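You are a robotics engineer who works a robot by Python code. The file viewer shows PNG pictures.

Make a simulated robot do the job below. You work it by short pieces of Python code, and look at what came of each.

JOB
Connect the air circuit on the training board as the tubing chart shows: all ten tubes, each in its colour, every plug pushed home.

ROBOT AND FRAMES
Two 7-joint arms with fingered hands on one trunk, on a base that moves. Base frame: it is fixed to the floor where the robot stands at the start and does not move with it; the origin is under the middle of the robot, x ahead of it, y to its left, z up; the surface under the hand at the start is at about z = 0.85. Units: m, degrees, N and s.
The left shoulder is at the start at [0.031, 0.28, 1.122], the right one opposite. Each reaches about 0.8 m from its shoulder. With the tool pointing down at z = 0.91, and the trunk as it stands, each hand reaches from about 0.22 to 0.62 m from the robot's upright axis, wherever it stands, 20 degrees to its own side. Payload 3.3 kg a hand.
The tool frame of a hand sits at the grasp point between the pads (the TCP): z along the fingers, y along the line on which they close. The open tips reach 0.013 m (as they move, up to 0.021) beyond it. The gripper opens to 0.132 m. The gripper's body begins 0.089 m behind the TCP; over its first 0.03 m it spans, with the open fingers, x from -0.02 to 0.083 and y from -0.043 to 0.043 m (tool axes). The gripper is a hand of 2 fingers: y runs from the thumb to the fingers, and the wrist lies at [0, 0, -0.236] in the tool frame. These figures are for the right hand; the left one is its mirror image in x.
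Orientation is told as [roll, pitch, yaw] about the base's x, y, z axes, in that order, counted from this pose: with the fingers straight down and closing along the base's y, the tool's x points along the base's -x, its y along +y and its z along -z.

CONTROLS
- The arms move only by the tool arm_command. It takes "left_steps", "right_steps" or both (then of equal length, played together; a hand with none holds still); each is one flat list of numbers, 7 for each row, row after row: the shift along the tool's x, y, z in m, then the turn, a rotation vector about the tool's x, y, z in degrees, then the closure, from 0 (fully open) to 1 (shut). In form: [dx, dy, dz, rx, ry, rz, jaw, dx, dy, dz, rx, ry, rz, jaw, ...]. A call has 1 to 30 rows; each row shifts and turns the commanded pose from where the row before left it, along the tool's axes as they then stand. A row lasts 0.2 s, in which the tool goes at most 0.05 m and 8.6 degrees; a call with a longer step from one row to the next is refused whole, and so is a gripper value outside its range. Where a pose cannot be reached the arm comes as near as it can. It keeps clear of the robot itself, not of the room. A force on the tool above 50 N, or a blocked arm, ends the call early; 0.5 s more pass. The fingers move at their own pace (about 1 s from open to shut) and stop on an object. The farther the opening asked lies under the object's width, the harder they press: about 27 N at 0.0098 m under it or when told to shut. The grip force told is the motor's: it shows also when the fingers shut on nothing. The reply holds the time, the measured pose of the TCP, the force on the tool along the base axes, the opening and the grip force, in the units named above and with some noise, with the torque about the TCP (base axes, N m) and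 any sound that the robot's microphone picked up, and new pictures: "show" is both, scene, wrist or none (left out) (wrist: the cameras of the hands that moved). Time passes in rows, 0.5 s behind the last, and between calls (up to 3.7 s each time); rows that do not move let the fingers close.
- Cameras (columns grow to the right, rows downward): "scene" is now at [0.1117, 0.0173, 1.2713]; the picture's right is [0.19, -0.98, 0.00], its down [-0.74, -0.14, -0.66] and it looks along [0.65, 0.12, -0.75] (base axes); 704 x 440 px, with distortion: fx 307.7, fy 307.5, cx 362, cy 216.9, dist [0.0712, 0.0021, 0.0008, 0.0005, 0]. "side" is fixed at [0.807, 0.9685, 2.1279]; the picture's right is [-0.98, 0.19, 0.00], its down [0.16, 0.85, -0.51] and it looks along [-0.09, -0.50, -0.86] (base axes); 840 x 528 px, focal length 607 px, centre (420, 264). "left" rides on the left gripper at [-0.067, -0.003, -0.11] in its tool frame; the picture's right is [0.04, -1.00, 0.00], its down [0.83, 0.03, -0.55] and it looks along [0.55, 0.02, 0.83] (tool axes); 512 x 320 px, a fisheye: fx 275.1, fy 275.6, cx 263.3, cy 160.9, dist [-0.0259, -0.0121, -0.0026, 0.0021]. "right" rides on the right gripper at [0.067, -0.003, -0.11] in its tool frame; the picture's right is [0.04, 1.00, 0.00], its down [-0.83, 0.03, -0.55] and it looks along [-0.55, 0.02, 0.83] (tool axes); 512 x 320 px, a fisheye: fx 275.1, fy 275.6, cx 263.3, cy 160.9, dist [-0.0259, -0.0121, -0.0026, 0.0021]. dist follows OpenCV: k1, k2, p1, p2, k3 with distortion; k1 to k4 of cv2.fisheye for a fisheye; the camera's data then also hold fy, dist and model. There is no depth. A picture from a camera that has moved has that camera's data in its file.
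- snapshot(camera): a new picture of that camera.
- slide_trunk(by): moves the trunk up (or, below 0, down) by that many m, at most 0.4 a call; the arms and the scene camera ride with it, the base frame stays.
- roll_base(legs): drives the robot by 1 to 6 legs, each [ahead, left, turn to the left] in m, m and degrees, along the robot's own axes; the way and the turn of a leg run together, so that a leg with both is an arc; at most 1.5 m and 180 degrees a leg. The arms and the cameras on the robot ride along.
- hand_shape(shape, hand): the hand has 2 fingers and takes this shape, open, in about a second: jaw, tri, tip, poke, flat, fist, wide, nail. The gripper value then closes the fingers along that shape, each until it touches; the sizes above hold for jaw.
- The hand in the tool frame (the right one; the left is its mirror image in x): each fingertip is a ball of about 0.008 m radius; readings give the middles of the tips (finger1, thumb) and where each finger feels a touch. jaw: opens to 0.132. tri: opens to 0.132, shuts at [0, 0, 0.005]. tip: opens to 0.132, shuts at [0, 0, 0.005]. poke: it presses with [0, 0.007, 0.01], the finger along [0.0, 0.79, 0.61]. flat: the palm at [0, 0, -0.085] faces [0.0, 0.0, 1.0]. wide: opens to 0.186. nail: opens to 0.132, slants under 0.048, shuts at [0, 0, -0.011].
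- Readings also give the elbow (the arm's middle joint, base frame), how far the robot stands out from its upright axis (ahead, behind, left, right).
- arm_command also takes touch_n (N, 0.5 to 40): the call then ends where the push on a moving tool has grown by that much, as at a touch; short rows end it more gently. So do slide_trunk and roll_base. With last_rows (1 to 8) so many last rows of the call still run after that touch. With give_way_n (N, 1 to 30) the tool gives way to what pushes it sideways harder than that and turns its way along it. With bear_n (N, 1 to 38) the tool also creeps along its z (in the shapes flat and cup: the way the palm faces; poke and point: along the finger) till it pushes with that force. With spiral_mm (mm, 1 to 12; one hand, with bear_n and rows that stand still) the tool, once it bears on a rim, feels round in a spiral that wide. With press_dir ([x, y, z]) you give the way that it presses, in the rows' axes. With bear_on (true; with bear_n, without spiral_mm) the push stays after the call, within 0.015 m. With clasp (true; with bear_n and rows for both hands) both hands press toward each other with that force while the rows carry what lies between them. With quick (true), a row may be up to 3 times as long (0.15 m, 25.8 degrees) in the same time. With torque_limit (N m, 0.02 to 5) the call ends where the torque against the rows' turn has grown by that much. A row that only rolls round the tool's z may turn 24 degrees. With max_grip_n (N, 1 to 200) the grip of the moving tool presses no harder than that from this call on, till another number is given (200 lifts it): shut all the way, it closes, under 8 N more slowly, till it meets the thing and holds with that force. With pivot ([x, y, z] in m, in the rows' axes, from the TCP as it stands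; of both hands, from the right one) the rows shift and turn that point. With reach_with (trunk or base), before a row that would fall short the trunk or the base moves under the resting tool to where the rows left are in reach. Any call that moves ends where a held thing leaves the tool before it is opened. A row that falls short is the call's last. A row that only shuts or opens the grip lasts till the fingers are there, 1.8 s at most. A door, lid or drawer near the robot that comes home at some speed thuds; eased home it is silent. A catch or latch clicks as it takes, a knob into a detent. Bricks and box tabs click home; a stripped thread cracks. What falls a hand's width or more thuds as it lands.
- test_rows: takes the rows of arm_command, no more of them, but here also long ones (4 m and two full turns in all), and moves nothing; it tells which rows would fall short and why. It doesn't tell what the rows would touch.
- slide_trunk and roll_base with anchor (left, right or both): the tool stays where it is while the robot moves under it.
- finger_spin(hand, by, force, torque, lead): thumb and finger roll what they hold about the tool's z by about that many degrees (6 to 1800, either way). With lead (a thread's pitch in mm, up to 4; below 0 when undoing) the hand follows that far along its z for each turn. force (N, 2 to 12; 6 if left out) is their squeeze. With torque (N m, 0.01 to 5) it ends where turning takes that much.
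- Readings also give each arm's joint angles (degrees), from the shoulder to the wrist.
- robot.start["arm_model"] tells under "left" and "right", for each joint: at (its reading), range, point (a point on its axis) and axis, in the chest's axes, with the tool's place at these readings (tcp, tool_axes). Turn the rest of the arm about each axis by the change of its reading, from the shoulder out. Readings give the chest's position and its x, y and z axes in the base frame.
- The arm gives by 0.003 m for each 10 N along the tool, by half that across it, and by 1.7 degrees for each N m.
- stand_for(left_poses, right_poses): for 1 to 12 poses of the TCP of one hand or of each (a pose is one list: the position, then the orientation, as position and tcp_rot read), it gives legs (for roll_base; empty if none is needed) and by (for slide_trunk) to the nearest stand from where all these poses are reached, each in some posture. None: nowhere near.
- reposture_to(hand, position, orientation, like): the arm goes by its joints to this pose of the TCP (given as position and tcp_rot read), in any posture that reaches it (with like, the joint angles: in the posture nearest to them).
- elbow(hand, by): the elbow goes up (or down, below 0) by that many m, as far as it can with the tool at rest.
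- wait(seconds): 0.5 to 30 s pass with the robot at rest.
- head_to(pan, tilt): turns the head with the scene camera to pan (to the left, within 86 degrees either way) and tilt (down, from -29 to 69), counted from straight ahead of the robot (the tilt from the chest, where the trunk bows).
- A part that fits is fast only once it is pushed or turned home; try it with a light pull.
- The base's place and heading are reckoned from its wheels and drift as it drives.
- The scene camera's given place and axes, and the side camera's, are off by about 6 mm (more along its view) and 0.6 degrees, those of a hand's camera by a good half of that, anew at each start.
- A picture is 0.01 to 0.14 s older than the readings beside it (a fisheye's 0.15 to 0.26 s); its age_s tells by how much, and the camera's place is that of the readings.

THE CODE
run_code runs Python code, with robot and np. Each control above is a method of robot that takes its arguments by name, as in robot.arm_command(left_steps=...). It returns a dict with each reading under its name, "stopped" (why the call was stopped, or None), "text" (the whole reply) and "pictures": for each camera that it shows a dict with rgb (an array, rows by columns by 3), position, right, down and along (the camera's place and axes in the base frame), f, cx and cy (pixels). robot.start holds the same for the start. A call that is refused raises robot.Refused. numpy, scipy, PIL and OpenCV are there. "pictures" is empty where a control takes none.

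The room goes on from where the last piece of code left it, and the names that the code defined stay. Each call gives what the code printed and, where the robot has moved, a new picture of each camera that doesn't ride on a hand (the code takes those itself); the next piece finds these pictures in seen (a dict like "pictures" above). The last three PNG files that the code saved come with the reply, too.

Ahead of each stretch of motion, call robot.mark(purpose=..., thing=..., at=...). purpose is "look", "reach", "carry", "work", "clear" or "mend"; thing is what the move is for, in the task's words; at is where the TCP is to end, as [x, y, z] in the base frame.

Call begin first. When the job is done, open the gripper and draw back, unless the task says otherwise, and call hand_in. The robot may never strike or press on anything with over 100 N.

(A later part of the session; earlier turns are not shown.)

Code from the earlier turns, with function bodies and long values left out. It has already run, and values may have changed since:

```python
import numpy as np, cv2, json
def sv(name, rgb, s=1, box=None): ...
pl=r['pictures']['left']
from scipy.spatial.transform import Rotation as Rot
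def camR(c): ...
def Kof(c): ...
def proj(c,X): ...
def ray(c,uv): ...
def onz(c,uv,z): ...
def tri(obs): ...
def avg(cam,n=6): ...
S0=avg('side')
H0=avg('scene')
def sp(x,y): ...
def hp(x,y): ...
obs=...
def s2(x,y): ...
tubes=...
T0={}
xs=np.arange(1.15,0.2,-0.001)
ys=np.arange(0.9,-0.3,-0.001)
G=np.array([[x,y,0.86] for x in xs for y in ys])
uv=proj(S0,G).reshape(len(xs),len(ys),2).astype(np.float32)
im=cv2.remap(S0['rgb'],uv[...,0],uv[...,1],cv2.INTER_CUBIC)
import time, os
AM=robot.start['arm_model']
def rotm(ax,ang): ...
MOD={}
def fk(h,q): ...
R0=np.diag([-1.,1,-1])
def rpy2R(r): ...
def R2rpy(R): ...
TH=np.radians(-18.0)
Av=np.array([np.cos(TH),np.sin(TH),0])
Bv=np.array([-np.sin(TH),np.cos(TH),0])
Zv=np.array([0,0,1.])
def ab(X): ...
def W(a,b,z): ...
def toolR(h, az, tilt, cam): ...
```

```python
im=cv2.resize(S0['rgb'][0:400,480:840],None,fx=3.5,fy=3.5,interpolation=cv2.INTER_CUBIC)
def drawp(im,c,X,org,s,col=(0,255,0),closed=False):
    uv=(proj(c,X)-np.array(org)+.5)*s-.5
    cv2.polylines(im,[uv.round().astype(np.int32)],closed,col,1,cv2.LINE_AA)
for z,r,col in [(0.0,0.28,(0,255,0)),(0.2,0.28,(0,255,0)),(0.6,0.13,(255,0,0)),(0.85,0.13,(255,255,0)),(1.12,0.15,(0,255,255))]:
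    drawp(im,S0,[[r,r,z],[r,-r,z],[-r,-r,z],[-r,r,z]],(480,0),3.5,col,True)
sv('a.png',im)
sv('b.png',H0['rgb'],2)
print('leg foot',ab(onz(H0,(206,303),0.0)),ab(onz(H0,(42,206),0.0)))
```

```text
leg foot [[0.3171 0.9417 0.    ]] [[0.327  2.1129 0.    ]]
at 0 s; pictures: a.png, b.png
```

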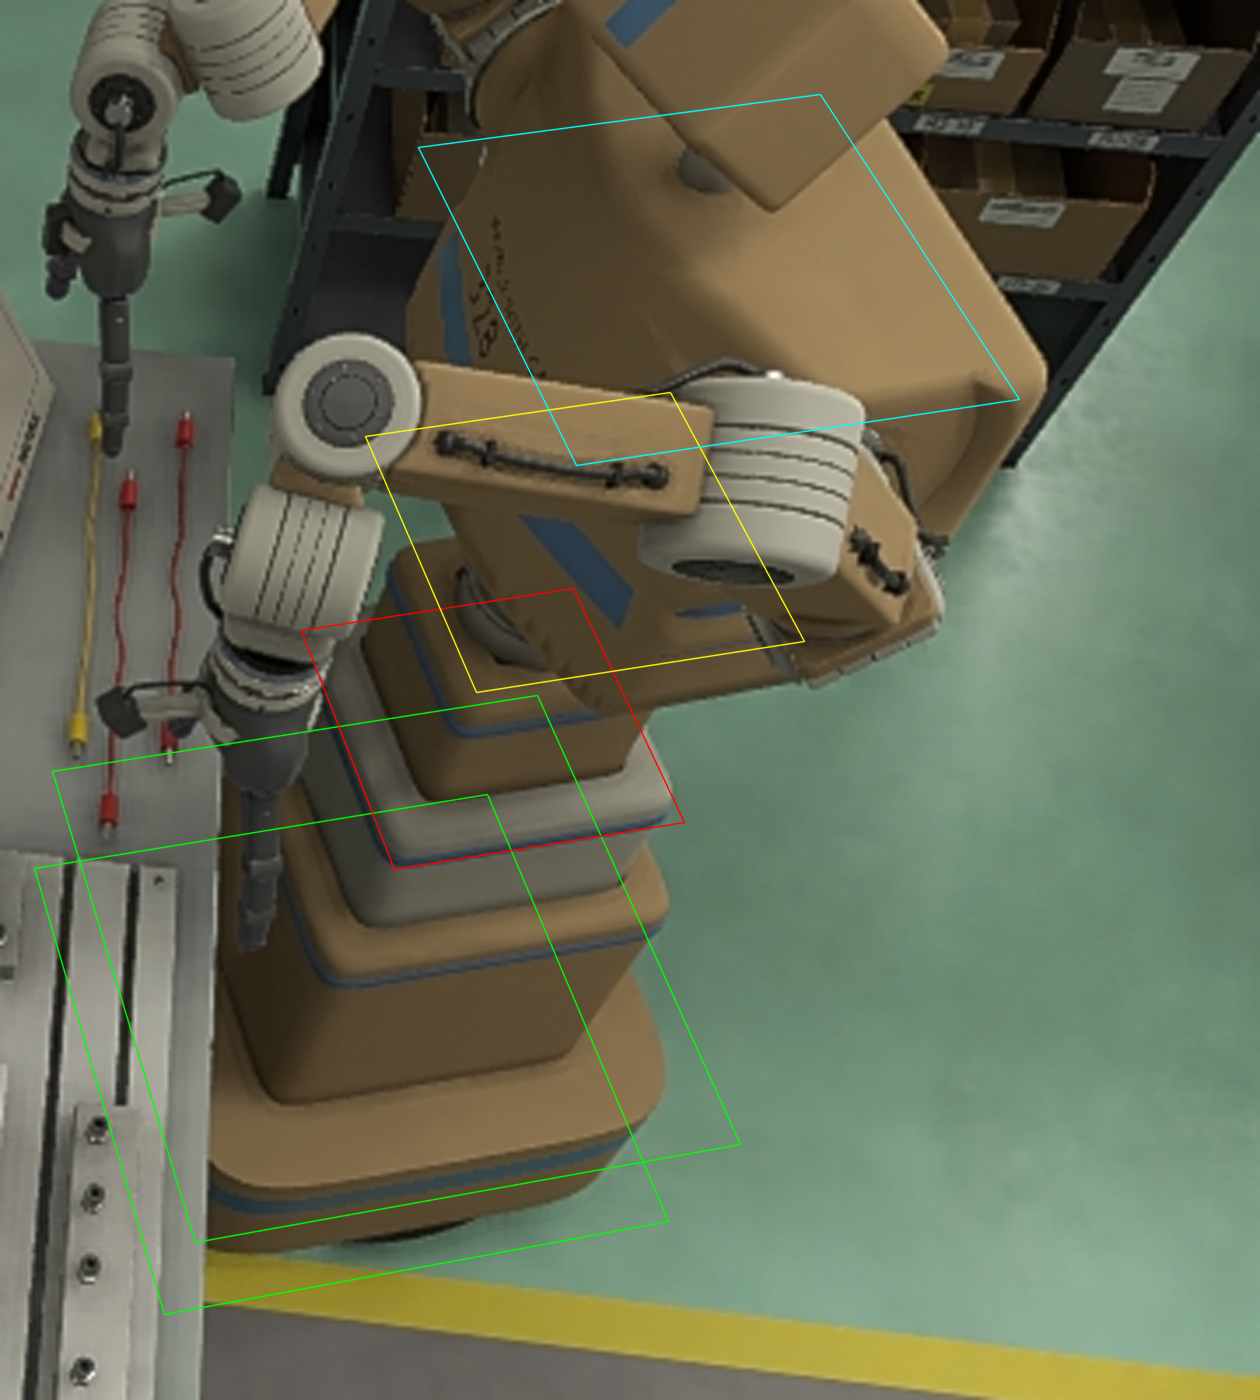

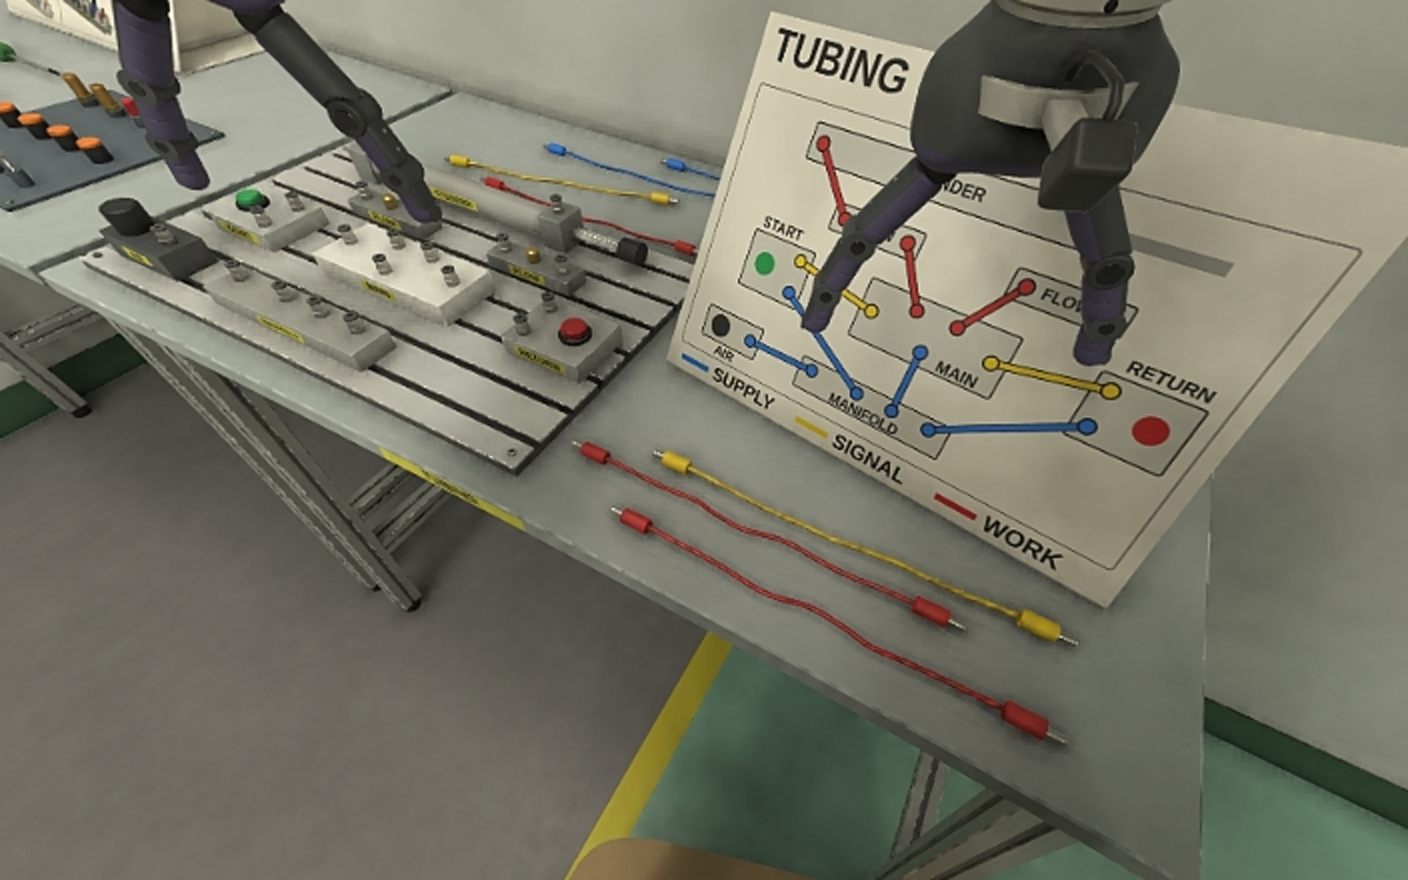

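```python
def c3(x,y): return (260+(x+.5)/4-.5,190+(y+.5)/4-.5)
for pts in [[(966,659),(1053,703),(1093,722)],[(1000,477),(1078,506),(1116,526)]]:
    X=onz(H0,[c3(*p) for p in pts],0.862); print(np.linalg.norm(np.diff(X,axis=0),axis=1))
from scipy.optimize import least_squares
def s3(x,y): return np.array([480+(x+.5)/3.5-.5,(y+.5)/3.5-.5])
def boxfit(FL,FR,BL):
    f=lambda p: (proj(S0,[[p[0],p[1],p[2]],[p[0],-p[1],p[2]],[-p[0],p[1],p[2]]])-np.array([s3(*FL),s3(*FR),s3(*BL)])).ravel()
    r=least_squares(f,[.1,.1,.6]); return r.x,r.fun
print('top box',boxfit((452,725),(380,555),(660,690)))
print('grey',boxfit((392,852),(305,635),(685,805)))

def ik(h,p,R,q,n=60,qref=None):
    m=MOD[h]; q=q.copy(); mid=(m['lo']+m['hi'])/2; rng=(m['hi']-m['lo'])/2
    for it in range(n):
        P,Rc,pts,axs=fk(h,q)
        e=np.r_[p-P,0.2*Rot.from_matrix(R@Rc.T).as_rotvec()]
        J=np.vstack([np.cross(axs,P-pts).T,0.2*axs.T])
        u=(q-mid)/rng
        g=-(u**5)*0.15 if qref is None else np.radians(qref-q)*0.3-(u**9)*0.1
        w=np.ones(7)
        for _ in range(3):
            Jw=J*w; Ji=Jw.T@np.linalg.inv(Jw@Jw.T+1e-4*np.eye(6))
            dq=w*(Ji@e)+ (w*(g-Ji@(Jw@g)) if it<n-8 else 0)
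            bad=((q>=m['hi']-1e-6)&(dq>0))|((q<=m['lo']+1e-6)&(dq<0))
            if not bad.any(): break
            w[bad]=0
        s=np.abs(dq).max()
        if s>0.3: dq*=0.3/s
        q=np.clip(q+np.degrees(dq),m['lo'],m['hi'])
        if s<2e-4: break
    P,Rc,pts,axs=fk(h,q)
    return q,np.linalg.norm(p-P),np.degrees(np.linalg.norm(Rot.from_matrix(R@Rc.T).as_rotvec()))
CH0=np.array(robot.start['chest axes']).T
def chest(a,b,psi,dz):
    Rz=rotm(Zv,np.radians(psi)+TH); return W(a,b,0)+Rz@np.array([0.016,0.001,1.1226+dz]),Rz@CH0
SEEDS=[np.array(s,float) for s in [[30,30,0,80,0,0,0],[60,60,-60,70,0,-40,90],[60,60,-60,70,0,-40,-90],[120,30,-110,60,-50,50,60],[120,30,-110,60,-50,50,-120],[20,20,20,90,0,-70,0]]]
def solve(h,st,p,R,seeds=SEEDS):
    c,Rc=chest(*st); pc=Rc.T@(p-c); Rr=Rc.T@R; m=MOD[h]; out=[]
    for s in seeds:
        q,e,er=ik(h,pc,Rr,s)
        if e<0.002 and er<1:
            mar=np.minimum(q-m['lo'],m['hi']-q).min(); out.append((mar,q))
    out.sort(key=lambda x:-x[0]); return out
PORT={}
for k,(a_,b_) in obs.items(): PORT[k]=tri([(S0,sp(*a_)),(H0,hp(*b_))])[0]
PORT['FLr']=onz(S0,sp(609,641),0.900)[0]; PORT['CL']=onz(S0,sp(442,868),0.922)[0]
for k in PORT: print(k,ab(PORT[k]))
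t=time.time()
for dz in (0.0,0.1,0.2):
  st=(0.09,0.55,0,dz); print('stand',st)
  for k in ('R1','R2','Y1'):
    o=solve('right',st,T0[k][1],toolR('right',72,50,'up')); print(k,[ (round(m_),q.round()) for m_,q in o[:1]])
  for k in ('CR','FRr','VB','Rf','M4','VL'):
    for az in (0,30):
        o=solve('right',st,PORT[k]+[0,0,0.015],toolR('right',az-18,40,'low')); print(k,az,[ (round(m_),q.round()) for m_,q in o[:1]])
print(time.time()-t)
```

```text
[0.0248 0.0109]
[0.0243 0.0117]
top box (array([0.0929, 0.0837, 0.7322]), array([2.1692, 0.6352, 3.3939, 3.7555, 4.9933, 0.7683]))
grey (array([0.1313, 0.1185, 0.6089]), array([-0.3607,  0.1471,  0.0452, -0.3372, -0.3245, -0.1396]))
AIR [0.345  0.8364 0.9142]
M1 [0.347  0.74   0.9045]
M2 [0.3467 0.6749 0.9035]
M3 [0.3467 0.6282 0.9029]
M4 [0.3462 0.5804 0.9037]
Sn [0.423  0.8078 0.9062]
Sf [0.4631 0.8075 0.9057]
VL [0.4423 0.6988 0.9092]
VP [0.4227 0.6283 0.9072]
VA [0.4629 0.6514 0.9081]
VB [0.4629 0.604  0.9089]
VR [0.4421 0.5548 0.9077]
Rn [0.4219 0.4472 0.904 ]
Rf [0.462  0.4473 0.9028]
FLl [0.5245 0.7747 0.9008]
FRl [0.5243 0.5632 0.8991]
FRr [0.524  0.4812 0.8986]
CR [0.5902 0.536  0.9207]
FLr [0.5255 0.6933 0.9   ]
CL [0.5923 0.8323 0.922 ]
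stand (0.09, 0.55, 0, 0.0)
R1 [(18, array([ 70.,  99., -84., 126., -50.,  37., 124.]))]
R2 [(15, array([ 18.,  81., -22., 129., -56.,  26., 137.]))]
Y1 [(29, array([ 74.,  87., -82., 114., -55.,  39., 125.]))]
CR 0 [(12, array([ 120.,  -11., -111.,   89.,  -72.,  -12.,  100.]))]
CR 30 [(23, array([110.,  11., -99., 100., -61., -19.,  58.]))]
FRr 0 [(13, array([ 126.,   -7., -115.,  117.,  -71.,  -17.,  122.]))]
FRr 30 [(19, array([ 112.,   20., -103.,  125.,  -63.,  -27.,   72.]))]
VB 0 []
VB 30 [(13, array([ 122.,  -10., -103.,  116.,  -66.,  -22.,   98.]))]
Rf 0 [(8, array([ 135.,   -9., -114.,  136.,  -71.,  -16.,  142.]))]
Rf 30 [(1, array([ 122.,   21., -110.,  143.,  -63.,  -30.,   90.]))]
M4 0 []
M4 30 []
VL 0 []
VL 30 [(0, array([  49.,  -23.,  -72.,  100.,   25., -108.,  -63.]))]
stand (0.09, 0.55, 0, 0.1)
R1 [(31, array([-20.,  82.,  -8., 113., -49.,  29., 109.]))]
R2 [(29, array([ 15.,  71., -34., 115., -55.,  18., 119.]))]
Y1 [(39, array([ 55.,  78., -81., 102., -45.,  34., 114.]))]
CR 0 [(18, array([ 45.,  -3., -57.,  93.,   1., -97., -34.]))]
CR 30 [(27, array([ 89.,  13., -95.,  96., -57., -35.,  43.]))]
FRr 0 [(12, array([  36.,    9.,  -59.,  114.,   -6., -103.,  -25.]))]
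FRr 30 [(24, array([ 87.,  23., -99., 118., -60., -45.,  53.]))]
VB 0 [(4, array([  45.,  -10.,  -78.,  100.,   -0., -111.,  -12.]))]
VB 30 [(20, array([ 28.,  -3., -59., 114.,  -7., -95., -50.]))]
Rf 0 [(6, array([ 113.,  -17., -126.,  129.,  -78.,  -33.,  148.]))]
Rf 30 [(8, array([  96.,   23., -111.,  136.,  -64.,  -51.,   75.]))]
M4 0 []
M4 30 [(7, array([  22.,    2.,  -71.,  132.,  -27., -108.,  -21.]))]
VL 0 []
VL 30 [(7, array([ 38., -16., -71.,  96.,  -6., -93., -37.]))]
stand (0.09, 0.55, 0, 0.2)
R1 [(49, array([ 34.,  74., -83.,  95., -30.,  32., 103.]))]
R2 [(47, array([ 37.,  65., -79.,  97., -33.,  22., 110.]))]
Y1 [(44, array([ 43.,  65., -81.,  82., -40.,  35., 102.]))]
CR 0 [(24, array([ 47.,   1., -67.,  80., -24., -80.,   1.]))]
CR 30 [(37, array([ 61.,  14., -80.,  86., -41., -47.,   8.]))]
FRr 0 [(30, array([ 39.,  11., -86.,  98.,  47., -85., -51.]))]
FRr 30 [(38, array([ 30.,  22., -53., 106., -35., -62., -23.]))]
VB 0 [(16, array([ 43.,  -7., -87.,  88.,  -7., -95.,   4.]))]
VB 30 [(28, array([ 31.,   5., -75., 102.,   6., -76., -46.]))]
Rf 0 [(22, array([ 44.,  24., -93., 117.,   6., -93.,  -3.]))]
Rf 30 [(23, array([ 14.,  28., -45., 121., -31., -67., -32.]))]
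M4 0 [(4, array([  37.,   -6., -100.,  104.,  -13., -111.,   22.]))]
M4 30 [(25, array([  43.,    8., -100.,  118.,  -23.,  -90.,    9.]))]
VL 0 []
VL 30 [(11, array([ 46., -12., -86.,  82., -28., -74.,   1.]))]
7.8452208042144775
at 0 s; pictures: none, as the robot has not moved
```

```python
im=cv2.resize(H0['rgb'][260:440,240:620],None,fx=3.5,fy=3.5,interpolation=cv2.INTER_CUBIC)
for a_,b_ in [(0.317,-0.124),(0.825,-0.124)]:
    drawp(im,H0,[W(a_,b_,z) for z in np.linspace(0,0.8,20)],(240,260),3.5)
for z in (0.2,):
    print(onz(H0,[(310,420),(340,422),(370,432),(288,436)],z))
sv('a.png',im)
for z in (0.15,0.2,0.25): print(z,onz(S0,[s3(300,1188),s3(560,1150),s3(660,1070),s3(215,1160)],z))
im=cv2.resize(pl['rgb'],None,fx=2.5,fy=2.5,interpolation=cv2.INTER_CUBIC)
for z,r,col in [(0.2,0.25,(0,255,0)),(0.2,0.28,(0,255,255)),(0.61,0.13,(255,0,0)),(0.9,0.11,(255,255,0))]:
    drawp(im,pl,[[r,y,z] for y in np.linspace(-r,r,10)]+[[x,r,z] for x in np.linspace(r,-r,10)],(0,0),2.5,col)
sv('b.png',im)
```

```text
[[0.2443 0.1946 0.2   ]
 [0.2554 0.1087 0.2   ]
 [0.2494 0.0205 0.2   ]
 [0.1993 0.2436 0.2   ]]
0.15 [[ 0.1465  0.2262  0.15  ]
 [-0.1256  0.2351  0.15  ]
 [-0.2605  0.1684  0.15  ]
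 [ 0.2218  0.1808  0.15  ]]
0.2 [[ 0.1632  0.245   0.2   ]
 [-0.102   0.2536  0.2   ]
 [-0.2335  0.1886  0.2   ]
 [ 0.2366  0.2008  0.2   ]]
0.25 [[ 0.1799  0.2637  0.25  ]
 [-0.0785  0.2721  0.25  ]
 [-0.2065  0.2088  0.25  ]
 [ 0.2514  0.2207  0.25  ]]
at 0 s; pictures: a.png, b.png
```

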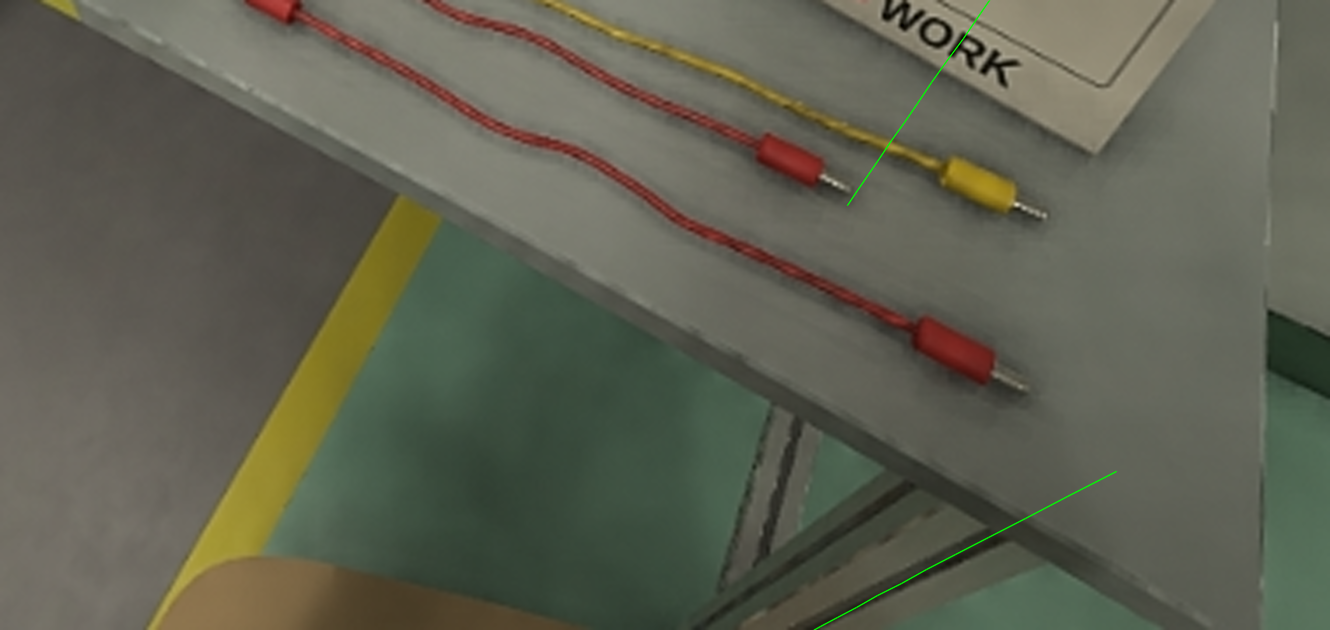

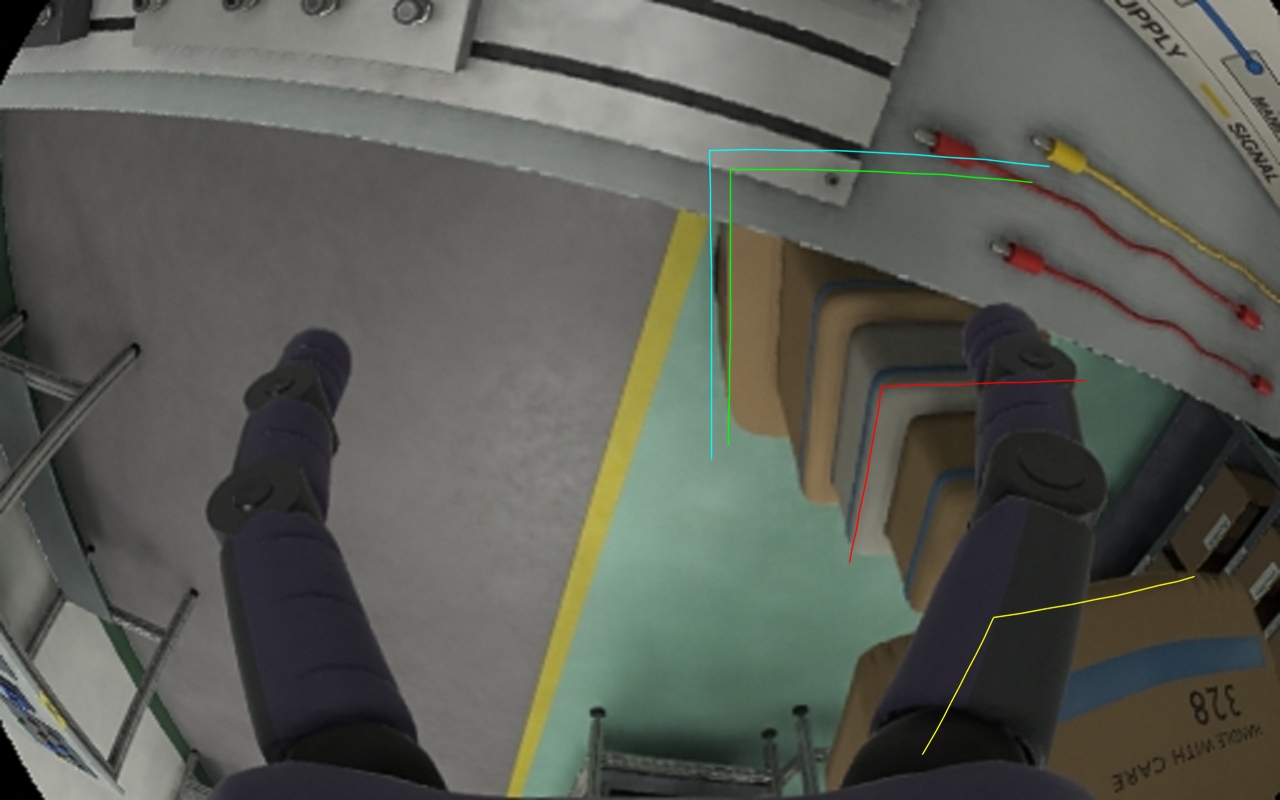

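```python
cur=dict(robot.start); LOG=[]
def upd(r,show=True,h=None):
    global cur
    for k,v in r.items():
        if k not in('pictures','text'): cur[k]=v
    LOG.append({k:v for k,v in r.items() if k!='pictures'})
    if show:
        skip=('left_','right_','time','trunk travel','robot x','stands out','chest','head pan')
        extra=[l for l in r['text'].split('\n') if not l.startswith(skip)]
        print('t',cur['time'],'stopped',r['stopped'],extra)
        for hh in ([h] if h else ['left','right']):
            print(' ',hh,'ab',ab(np.array(cur[hh+'_position'])),'rpy',cur[hh+'_tcp_rot'],'F',cur[hh+'_contact_force'],'w',cur[hh+'_grip_width'],cur[hh+'_finger_force'],'q',cur[hh+'_joint angles'])
    return r
def leg_to(pose0,pose1):
    th0=np.radians(pose0[2]); dth=np.radians(pose1[2]-pose0[2])
    d=np.array([[np.cos(th0),np.sin(th0)],[-np.sin(th0),np.cos(th0)]])@(np.array(pose1[:2])-np.array(pose0[:2]))
    if abs(dth)>1e-4:
        s,c=np.sin(dth)/dth,(1-np.cos(dth))/dth; d=np.linalg.solve([[s,-c],[c,s]],d)
    return [float(d[0]),float(d[1]),float(np.degrees(dth))]
robot.mark(purpose='reach',thing='red tube in front of the chart',at=[0.37,0.135,0.865])
r=upd(robot.slide_trunk(by=0.2))
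goal=list(W(0.10,0.55,0)[:2])+[-18]
r=upd(robot.roll_base(legs=[[0,0.12,0],leg_to([0,0.12,0],goal)]))
print(r['text'])
r=upd(robot.head_to(pan=0,tilt=60),False)
```

```text
t 2.9 stopped None []
  left ab [0.3037 0.4622 1.277 ] rpy [-0.2, -0.9, -0.1] F [-0.6, -0.2, -0.1] w 0.1319 0.0 q [144.8, 17.8, -145.9, 69.1, -83.6, 57.3, -151.7]
  right ab [0.4025 0.0758 1.2522] rpy [-0.2, 0.2, 0.0] F [-0.6, -0.5, -0.3] w 0.132 0.1 q [140.9, -14.1, -128.6, 64.1, -67.2, 65.7, 73.9]
t 6.8 stopped None []
  left ab [0.5278 0.8817 1.2772] rpy [-0.2, -0.9, -17.9] F [0.0, -0.3, -0.6] w 0.1319 0.1 q [144.8, 17.8, -146.0, 69.0, -83.7, 57.4, -151.8]
  right ab [0.5041 0.4851 1.2532] rpy [-0.2, 0.1, -17.7] F [-1.1, 0.0, 0.4] w 0.132 0.1 q [141.0, -14.2, -128.8, 63.9, -67.2, 65.8, 73.8]
time: 6.8
left_position: [0.7744, 0.6755, 1.2772]
left_tcp_rot: [-0.2, -0.9, -17.9]
left_contact_force: [0.0, -0.3, -0.6]
left_torque: [-0.02, 0.01, 0.0]
left_grip_width: 0.1319
left_finger_force: 0.1
left_shape: jaw
left_fingertips: [[0.0, 0.0736, 0.0051], [-0.0002, -0.0752, 0.0048]]
left_joint angles: [144.8, 17.8, -146.0, 69.0, -83.7, 57.4, -151.8]
left_elbow: [0.5584, 0.7506, 1.5379]
right_position: [0.6293, 0.3056, 1.2532]
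right_tcp_rot: [-0.2, 0.1, -17.7]
right_contact_force: [-1.1, 0.0, 0.4]
right_torque: [-0.02, 0.0, 0.03]
right_grip_width: 0.132
right_finger_force: 0.1
right_shape: jaw
right_fingertips: [[0.0002, 0.074, 0.0055], [0.0005, -0.0732, 0.0044]]
right_joint angles: [141.0, -14.2, -128.8, 63.9, -67.2, 65.8, 73.8]
right_elbow: [0.4001, 0.2339, 1.5253]
trunk travel left (down, up): [-0.604, 0.157]
robot x, y, heading: [0.2563, 0.4807, -17.8]
stands out: [0.52, 0.306, 0.43, 0.341]
chest position: [0.2637, 0.4794, 1.3216]
chest axes: [[0.9519, -0.3063, -0.0086], [0.3063, 0.9519, -0.0019], [0.0088, -0.0009, 1.0]]
head pan, tilt: [10.9, 48.5]
at 8 s; pictures: scene, side
```

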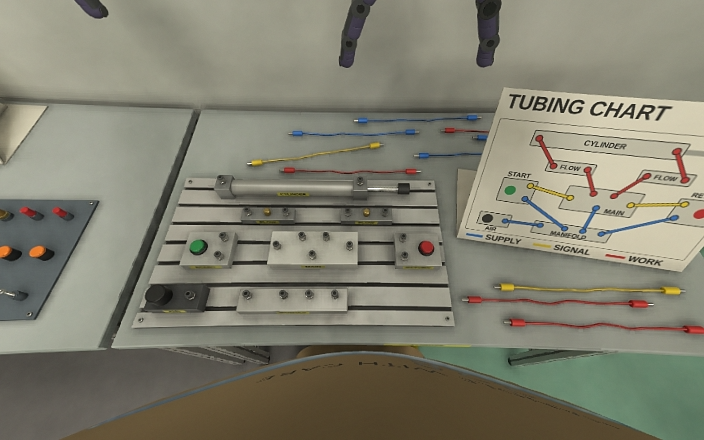

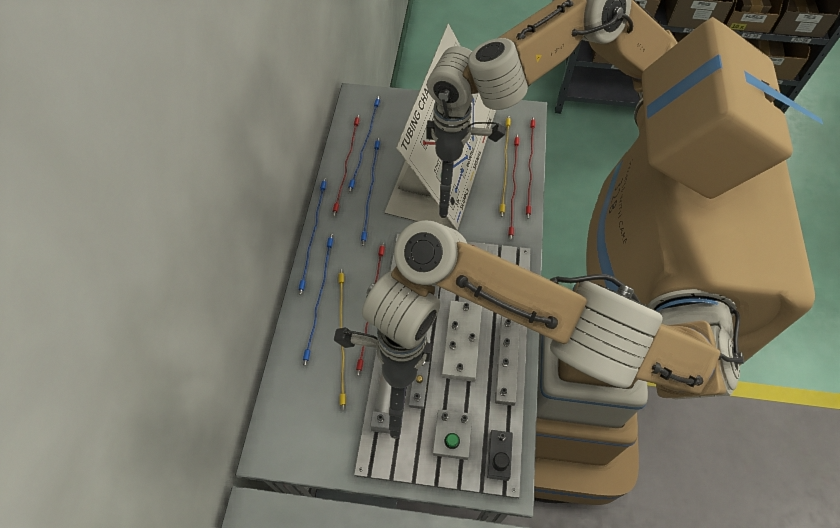

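```python
H1=avg('scene'); S1=avg('side'); L1=avg('left',3); R1c=avg('right',3)
print({k:v for k,v in H1.items() if k!='rgb'}, cur['chest position'],cur['head pan, tilt'])
def over(c,pts,box,s,r=4):
    x0,y0,x1,y1=box
    im=cv2.resize(np.ascontiguousarray(c['rgb'][y0:y1,x0:x1]),None,fx=s,fy=s,interpolation=cv2.INTER_CUBIC)
    if len(pts):
      for u in proj(c,pts):
        if np.abs(u).max()<5000: cv2.circle(im,tuple(((u-[x0,y0]+.5)*s-.5).round().astype(int).tolist()),r,(0,255,0),1,cv2.LINE_AA)
    return im
sv('a.png',over(H1,list(PORT.values()),(130,160,460,340),5))
sv('b.png',np.vstack([over(L1,list(PORT.values()),(0,0,512,320),2.5),over(R1c,list(PORT.values()),(0,0,512,320),2.5)]))
sv('c.png',over(H1,[],(440,70,704,350),5))
```

```text
{'position': array([0.3403, 0.4539, 1.456 ]), 'right': array([-0.3065, -0.9519,  0.0013]), 'down': array([-0.8261,  0.2653, -0.4972]), 'along': array([ 0.4729, -0.1535, -0.8677]), 'f': 307.7, 'cx': 362.0, 'cy': 216.9, 'fy': 307.5, 'dist': array([0.0712, 0.0021, 0.0008, 0.0005, 0.    ]), 'model': 'radial', 'age_s': 0.087} [0.2633, 0.4776, 1.3223] [0.0, 60.0]
at 8 s; pictures: a.png, b.png, c.png
```

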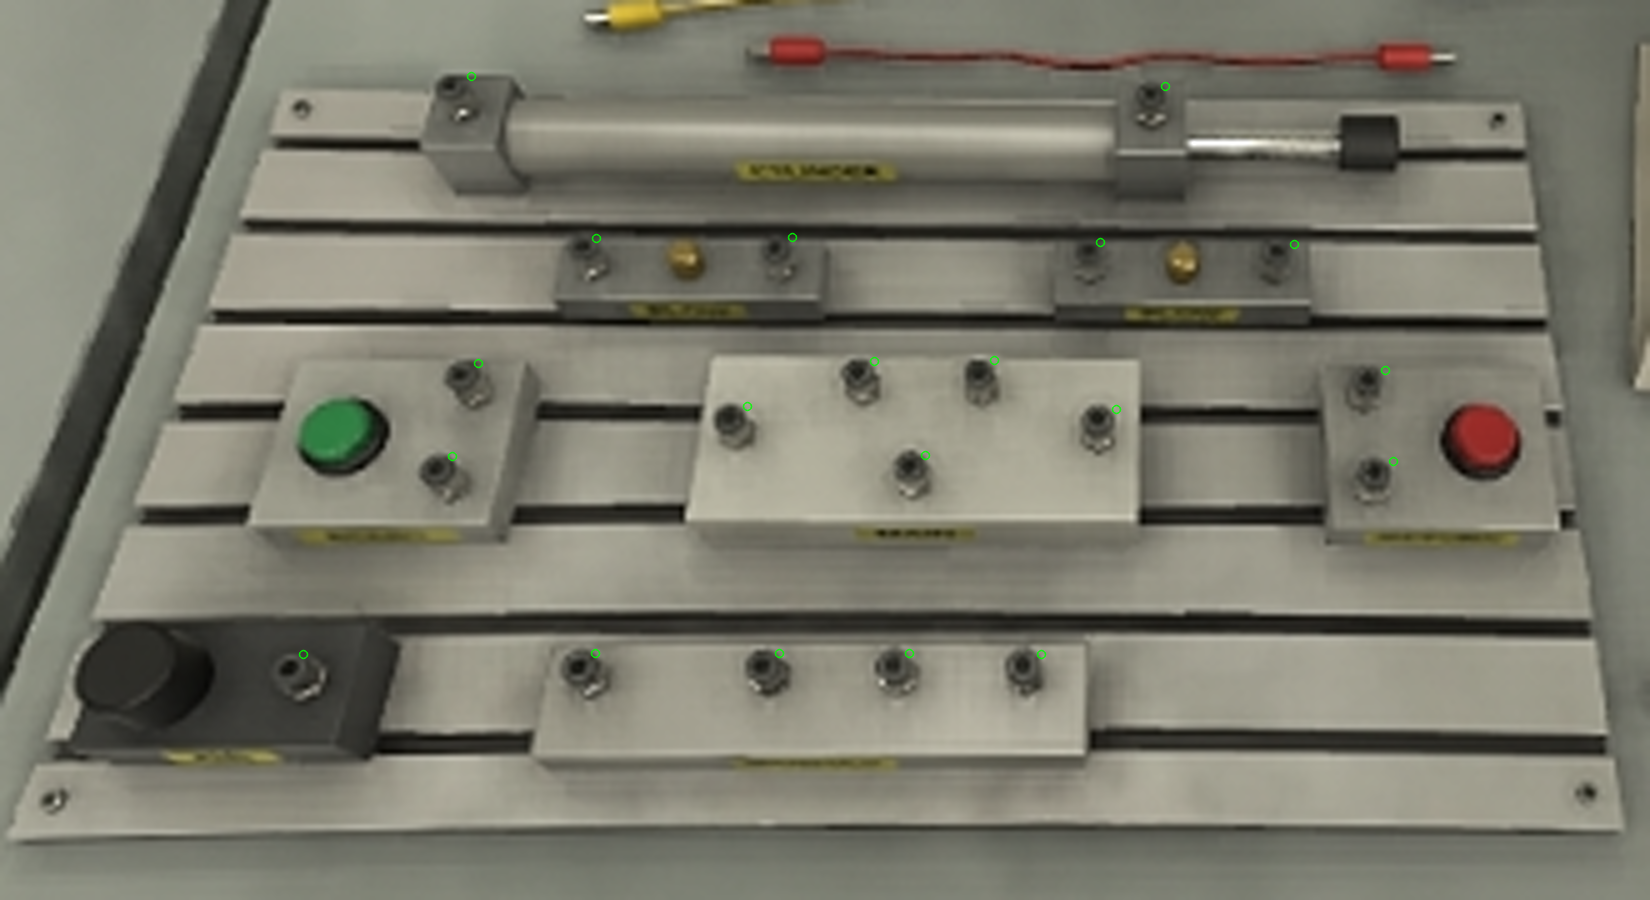

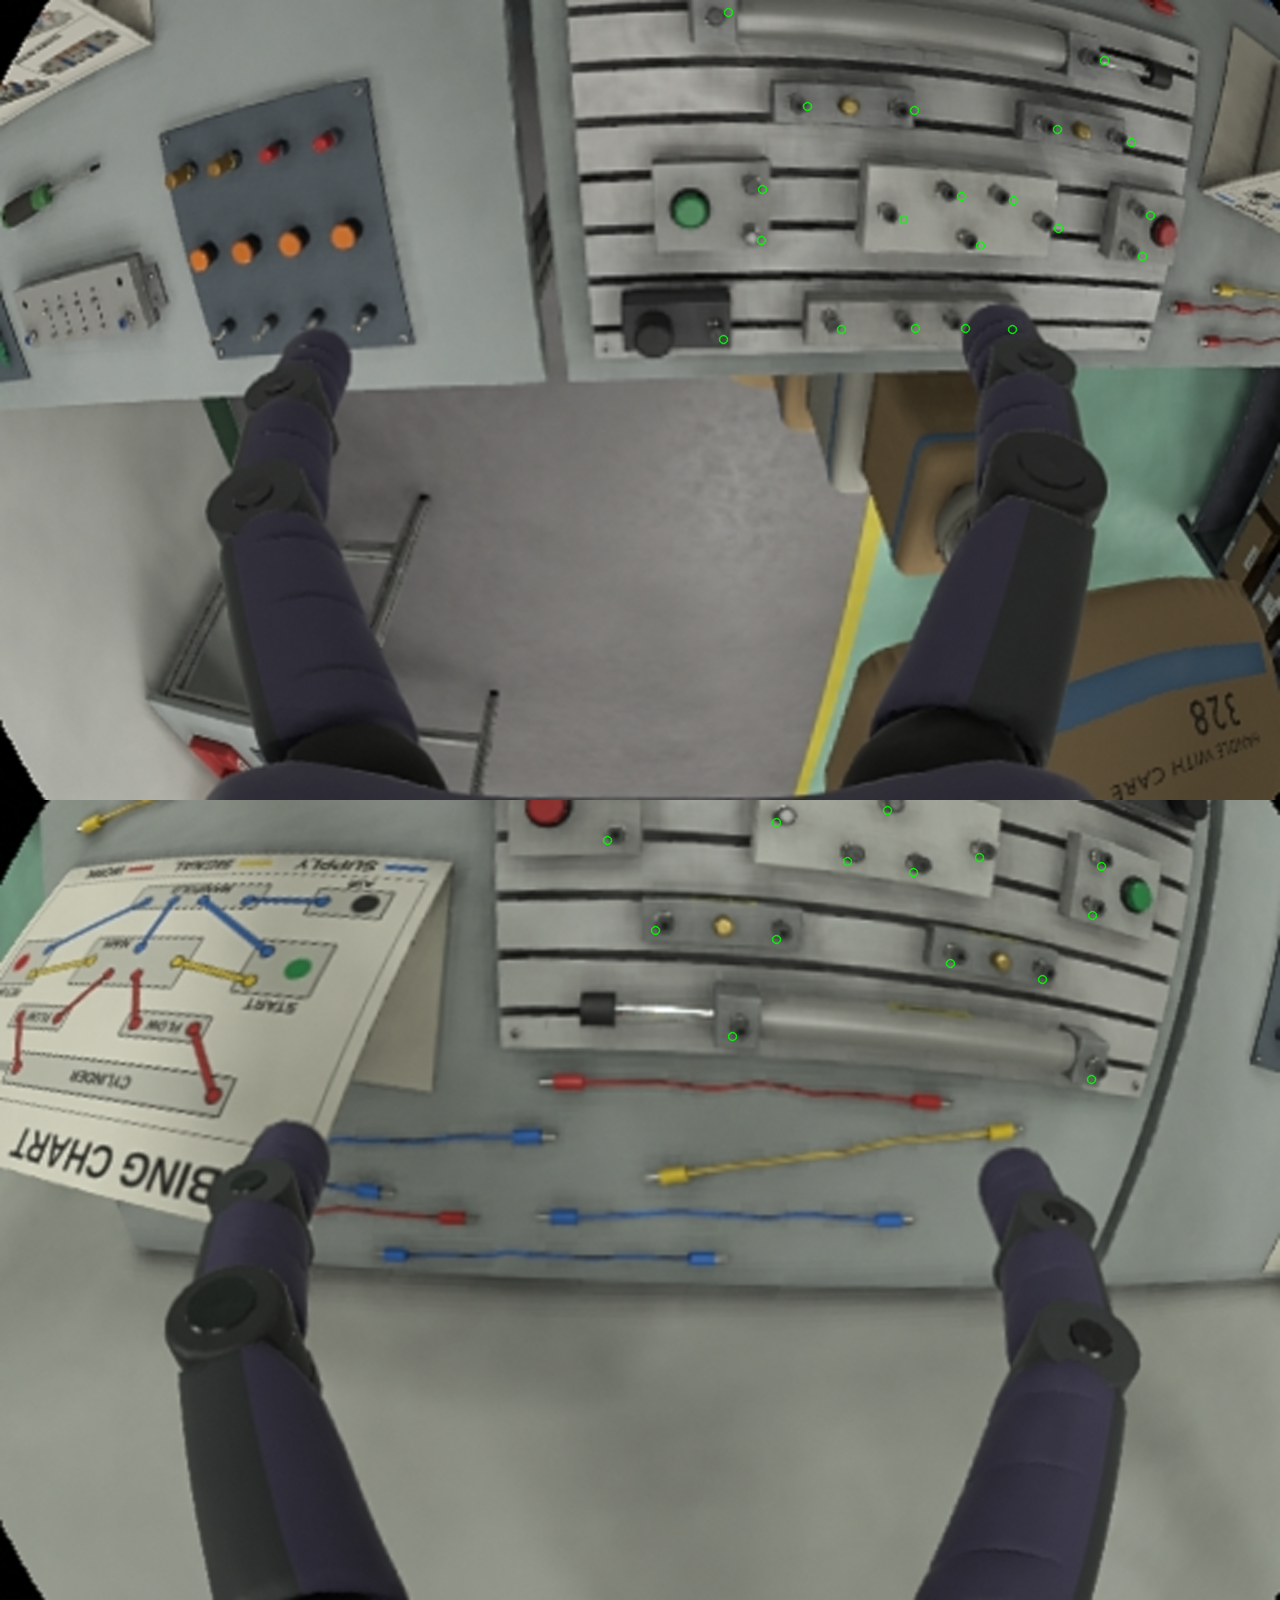

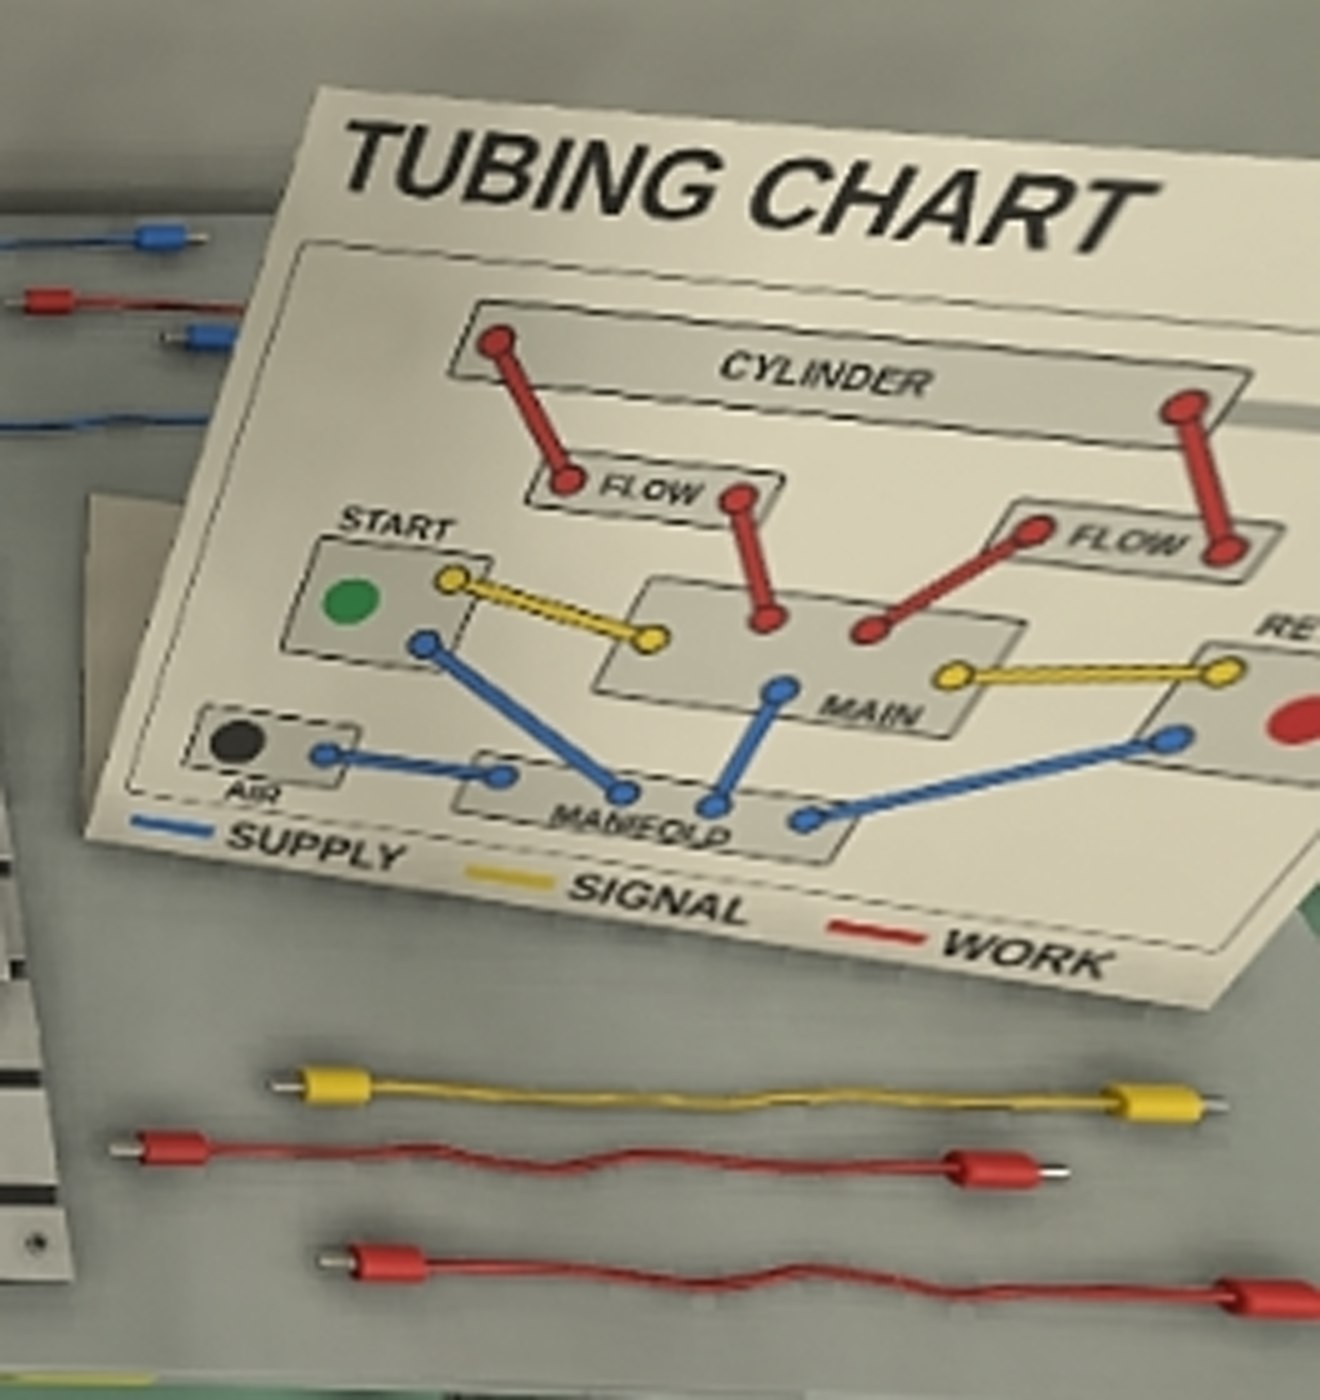

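```python
for i in range(4):
    r=robot.snapshot(camera='right'); p=r['pictures']['right']; print(p['position'],p['along'],p['age_s'],r['text'],r['taken'])
from scipy.spatial.transform import Slerp, RotationSpline
from scipy.interpolate import CubicSpline, PchipInterpolator
def pose(h): return np.array(cur[h+'_position'],float),rpy2R(cur[h+'_tcp_rot'])
JAW={'left':0.0,'right':0.0}
def dense(way,n=400):
    # way: list of (p,R,jaw); smooth curve through them
    P=np.array([w[0] for w in way]); Rs=Rot.from_matrix(np.array([w[1] for w in way])); Jw=np.array([w[2] for w in way],float)
    d=np.maximum(np.linalg.norm(np.diff(P,axis=0),axis=1)/0.045,np.degrees((Rs[:-1].inv()*Rs[1:]).magnitude())/8.0)
    t=np.r_[0,np.cumsum(np.maximum(d,0.05))]; s=np.linspace(0,t[-1],n)
    Pt=ab(P); Pp=PchipInterpolator(t,Pt)(s) if len(way)>2 else Pt[0]+np.outer(s/t[-1],Pt[1]-Pt[0])
    Pp=Pp[:,:1]*Av+Pp[:,1:2]*Bv+Pp[:,2:]*Zv
    Rr=Slerp(t,Rs)(np.clip(s,0,t[-1]))
    return Pp,Rr,np.interp(s,t,Jw)
def sample(way,n=None,vmax=0.045,wmax=8.0,ease=2):
    P,Rr,Jw=dense(way)
    c=np.r_[0,np.cumsum(np.maximum(np.linalg.norm(np.diff(P,axis=0),axis=1)/vmax,np.degrees((Rr[:-1].inv()*Rr[1:]).magnitude())/wmax)+1e-9)]
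    if n is None: n=max(1,int(np.ceil(c[-1]+(ease if c[-1]>0.3 else 0))))
    k=np.arange(n); v=np.minimum(1,np.minimum((k+1)/(ease+1),(n-k)/(ease+1))); u=np.cumsum(v)/v.sum()*c[-1]
    idx=np.interp(u,c,np.arange(len(c))); out=[]
    for x in idx:
        i=min(int(x),len(c)-2); f=x-i
        out.append((P[i]*(1-f)+P[i+1]*f,(Rr[i]*Rot.from_rotvec(f*(Rr[i].inv()*Rr[i+1]).as_rotvec())).as_matrix(),Jw[i]*(1-f)+Jw[i+1]*f))
    return out
def rows_of(p,R,poses):
    rows=[]
    for P,Q,j in poses:
        rows.append(list(R.T@(P-p))+list(np.degrees(Rot.from_matrix(R.T@Q).as_rotvec()))+[float(np.clip(j,0,1))]); p,R=P,Q
    return np.array(rows)
def plan(ways,**kw):
    full={h:[pose(h)+(JAW[h],)]+[(np.asarray(w[0],float),w[1],w[2]) for w in ws] for h,ws in ways.items()}
    n=kw.pop('n',None) or max(len(sample(w,**kw)) for w in full.values())
    S={h:sample(w,n=n,**kw) for h,w in full.items()}
    return {h:rows_of(*pose(h),S[h]) for h in S},S
def test(ways,**kw):
    rows,S=plan(ways,**kw); n=len(next(iter(rows.values())))
    if n>30: rows,S=plan(ways,n=30)
    r=robot.test_rows(**{h+'_steps':rows[h].ravel().tolist() for h in rows}); print(n,'rows:',r['text']); return r
def send(rows,quiet=False,**kw):
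    n=len(next(iter(rows.values()))); k=int(np.ceil(n/30)); 
    for part in np.array_split(np.arange(n),k):
        r=robot.arm_command(**{h+'_steps':rows[h][part].ravel().tolist() for h in rows},**kw)
        for h in rows: JAW[h]=float(rows[h][part[-1],6])
        upd(r,not quiet,h=list(rows)[0] if len(rows)==1 else None)
        if r['stopped']: break
    return r
def go(ways,opts={},**kw):
    rows,S=plan(ways,**kw); r=send(rows,**opts)
    for h in S:
        p,R=pose(h); print('  err',h,(ab(p-S[h][-1][0])*1000).round(1),round(np.degrees(Rot.from_matrix(R.T@S[h][-1][1]).magnitude()),2))
    return r
def c4(x,y): return (440+(x+.5)/5-.5,70+(y+.5)/5-.5)
for nm,u in [('R1',(388,1263)),('R2',(173,1148)),('Y1',(336,1085))]: print(nm,ab(onz(H1,c4(*u),0.861)))
Pg=onz(H1,c4(388,1263),0.861)[0]; Rg=toolR('right',72,50,'up')
r=test({'right':[(Pg+[0,0,0.05]-0.02*Bv,Rg,0.72),(Pg,Rg,0.72)]})
print(r.keys())
```

```text
[0.5639 0.3227 1.3618] [ 0.5309 -0.1488 -0.8342] 0.186 taken 
[0.5639 0.3227 1.3618] [ 0.5309 -0.1488 -0.8342] 0.186 taken 
[0.5639 0.3227 1.3618] [ 0.5309 -0.1488 -0.8342] 0.186 taken 
[0.5639 0.3227 1.3618] [ 0.5309 -0.1488 -0.8342] 0.186 taken 
R1 [[0.3039 0.2533 0.861 ]]
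R2 [[0.344  0.3224 0.861 ]]
Y1 [[0.3695 0.2557 0.861 ]]
17 rows: every row is in reach
right fingertips at the last pose, as now bent (base frame): [[0.438, 0.129, 0.857], [0.297, 0.175, 0.857]]
dict_keys(['stopped', 'text', 'every row is in reach', 'right fingertips at the last pose, as now bent (base frame)', 'pictures'])
at 8 s; pictures: scene, side
```

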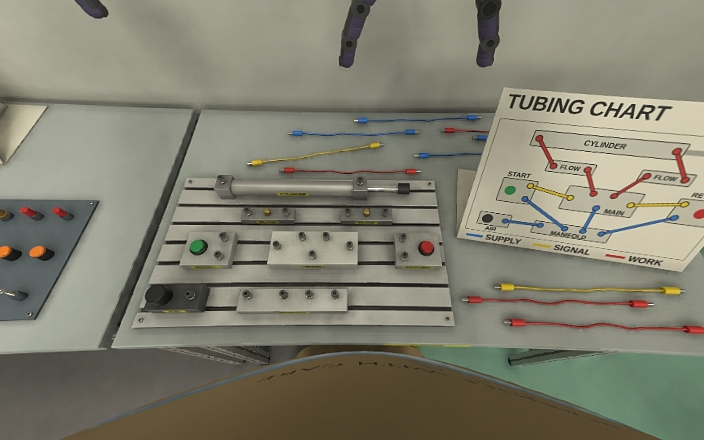

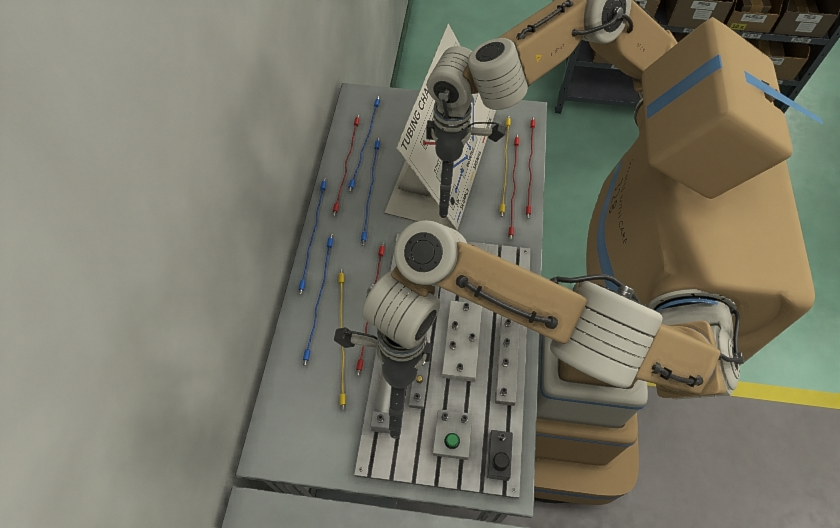

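```python
robot.mark(purpose='reach',thing='plug of the nearest red tube',at=list(Pg))
r=go({'right':[(Pg+[0,0,0.045]-0.015*Bv,Rg,0.72)]})
print(cur['right_fingertips'],cur['right_elbow'])
C1=avg('right',3)
sv('a.png',over(C1,[Pg],(0,0,512,320),3))
```

```text
t 12.1 stopped None ["right joints allow a turn about the tool's z of: [60.0, -280.0]"]
  right ab [0.3032 0.2402 0.9041] rpy [0.2, 49.9, -107.9] F [0.2, -0.8, 0.8] w 0.037 0.0 q [66.9, 80.2, -121.5, 107.4, -20.1, 29.0, 111.5]
  err right [-0.7  1.8 -1.9] 0.17
[[0.0, 0.0257, 0.0052], [-0.0003, -0.0274, 0.0032]] [0.1613, -0.0814, 1.2835]
at 12 s; pictures: scene, side, a.png
```

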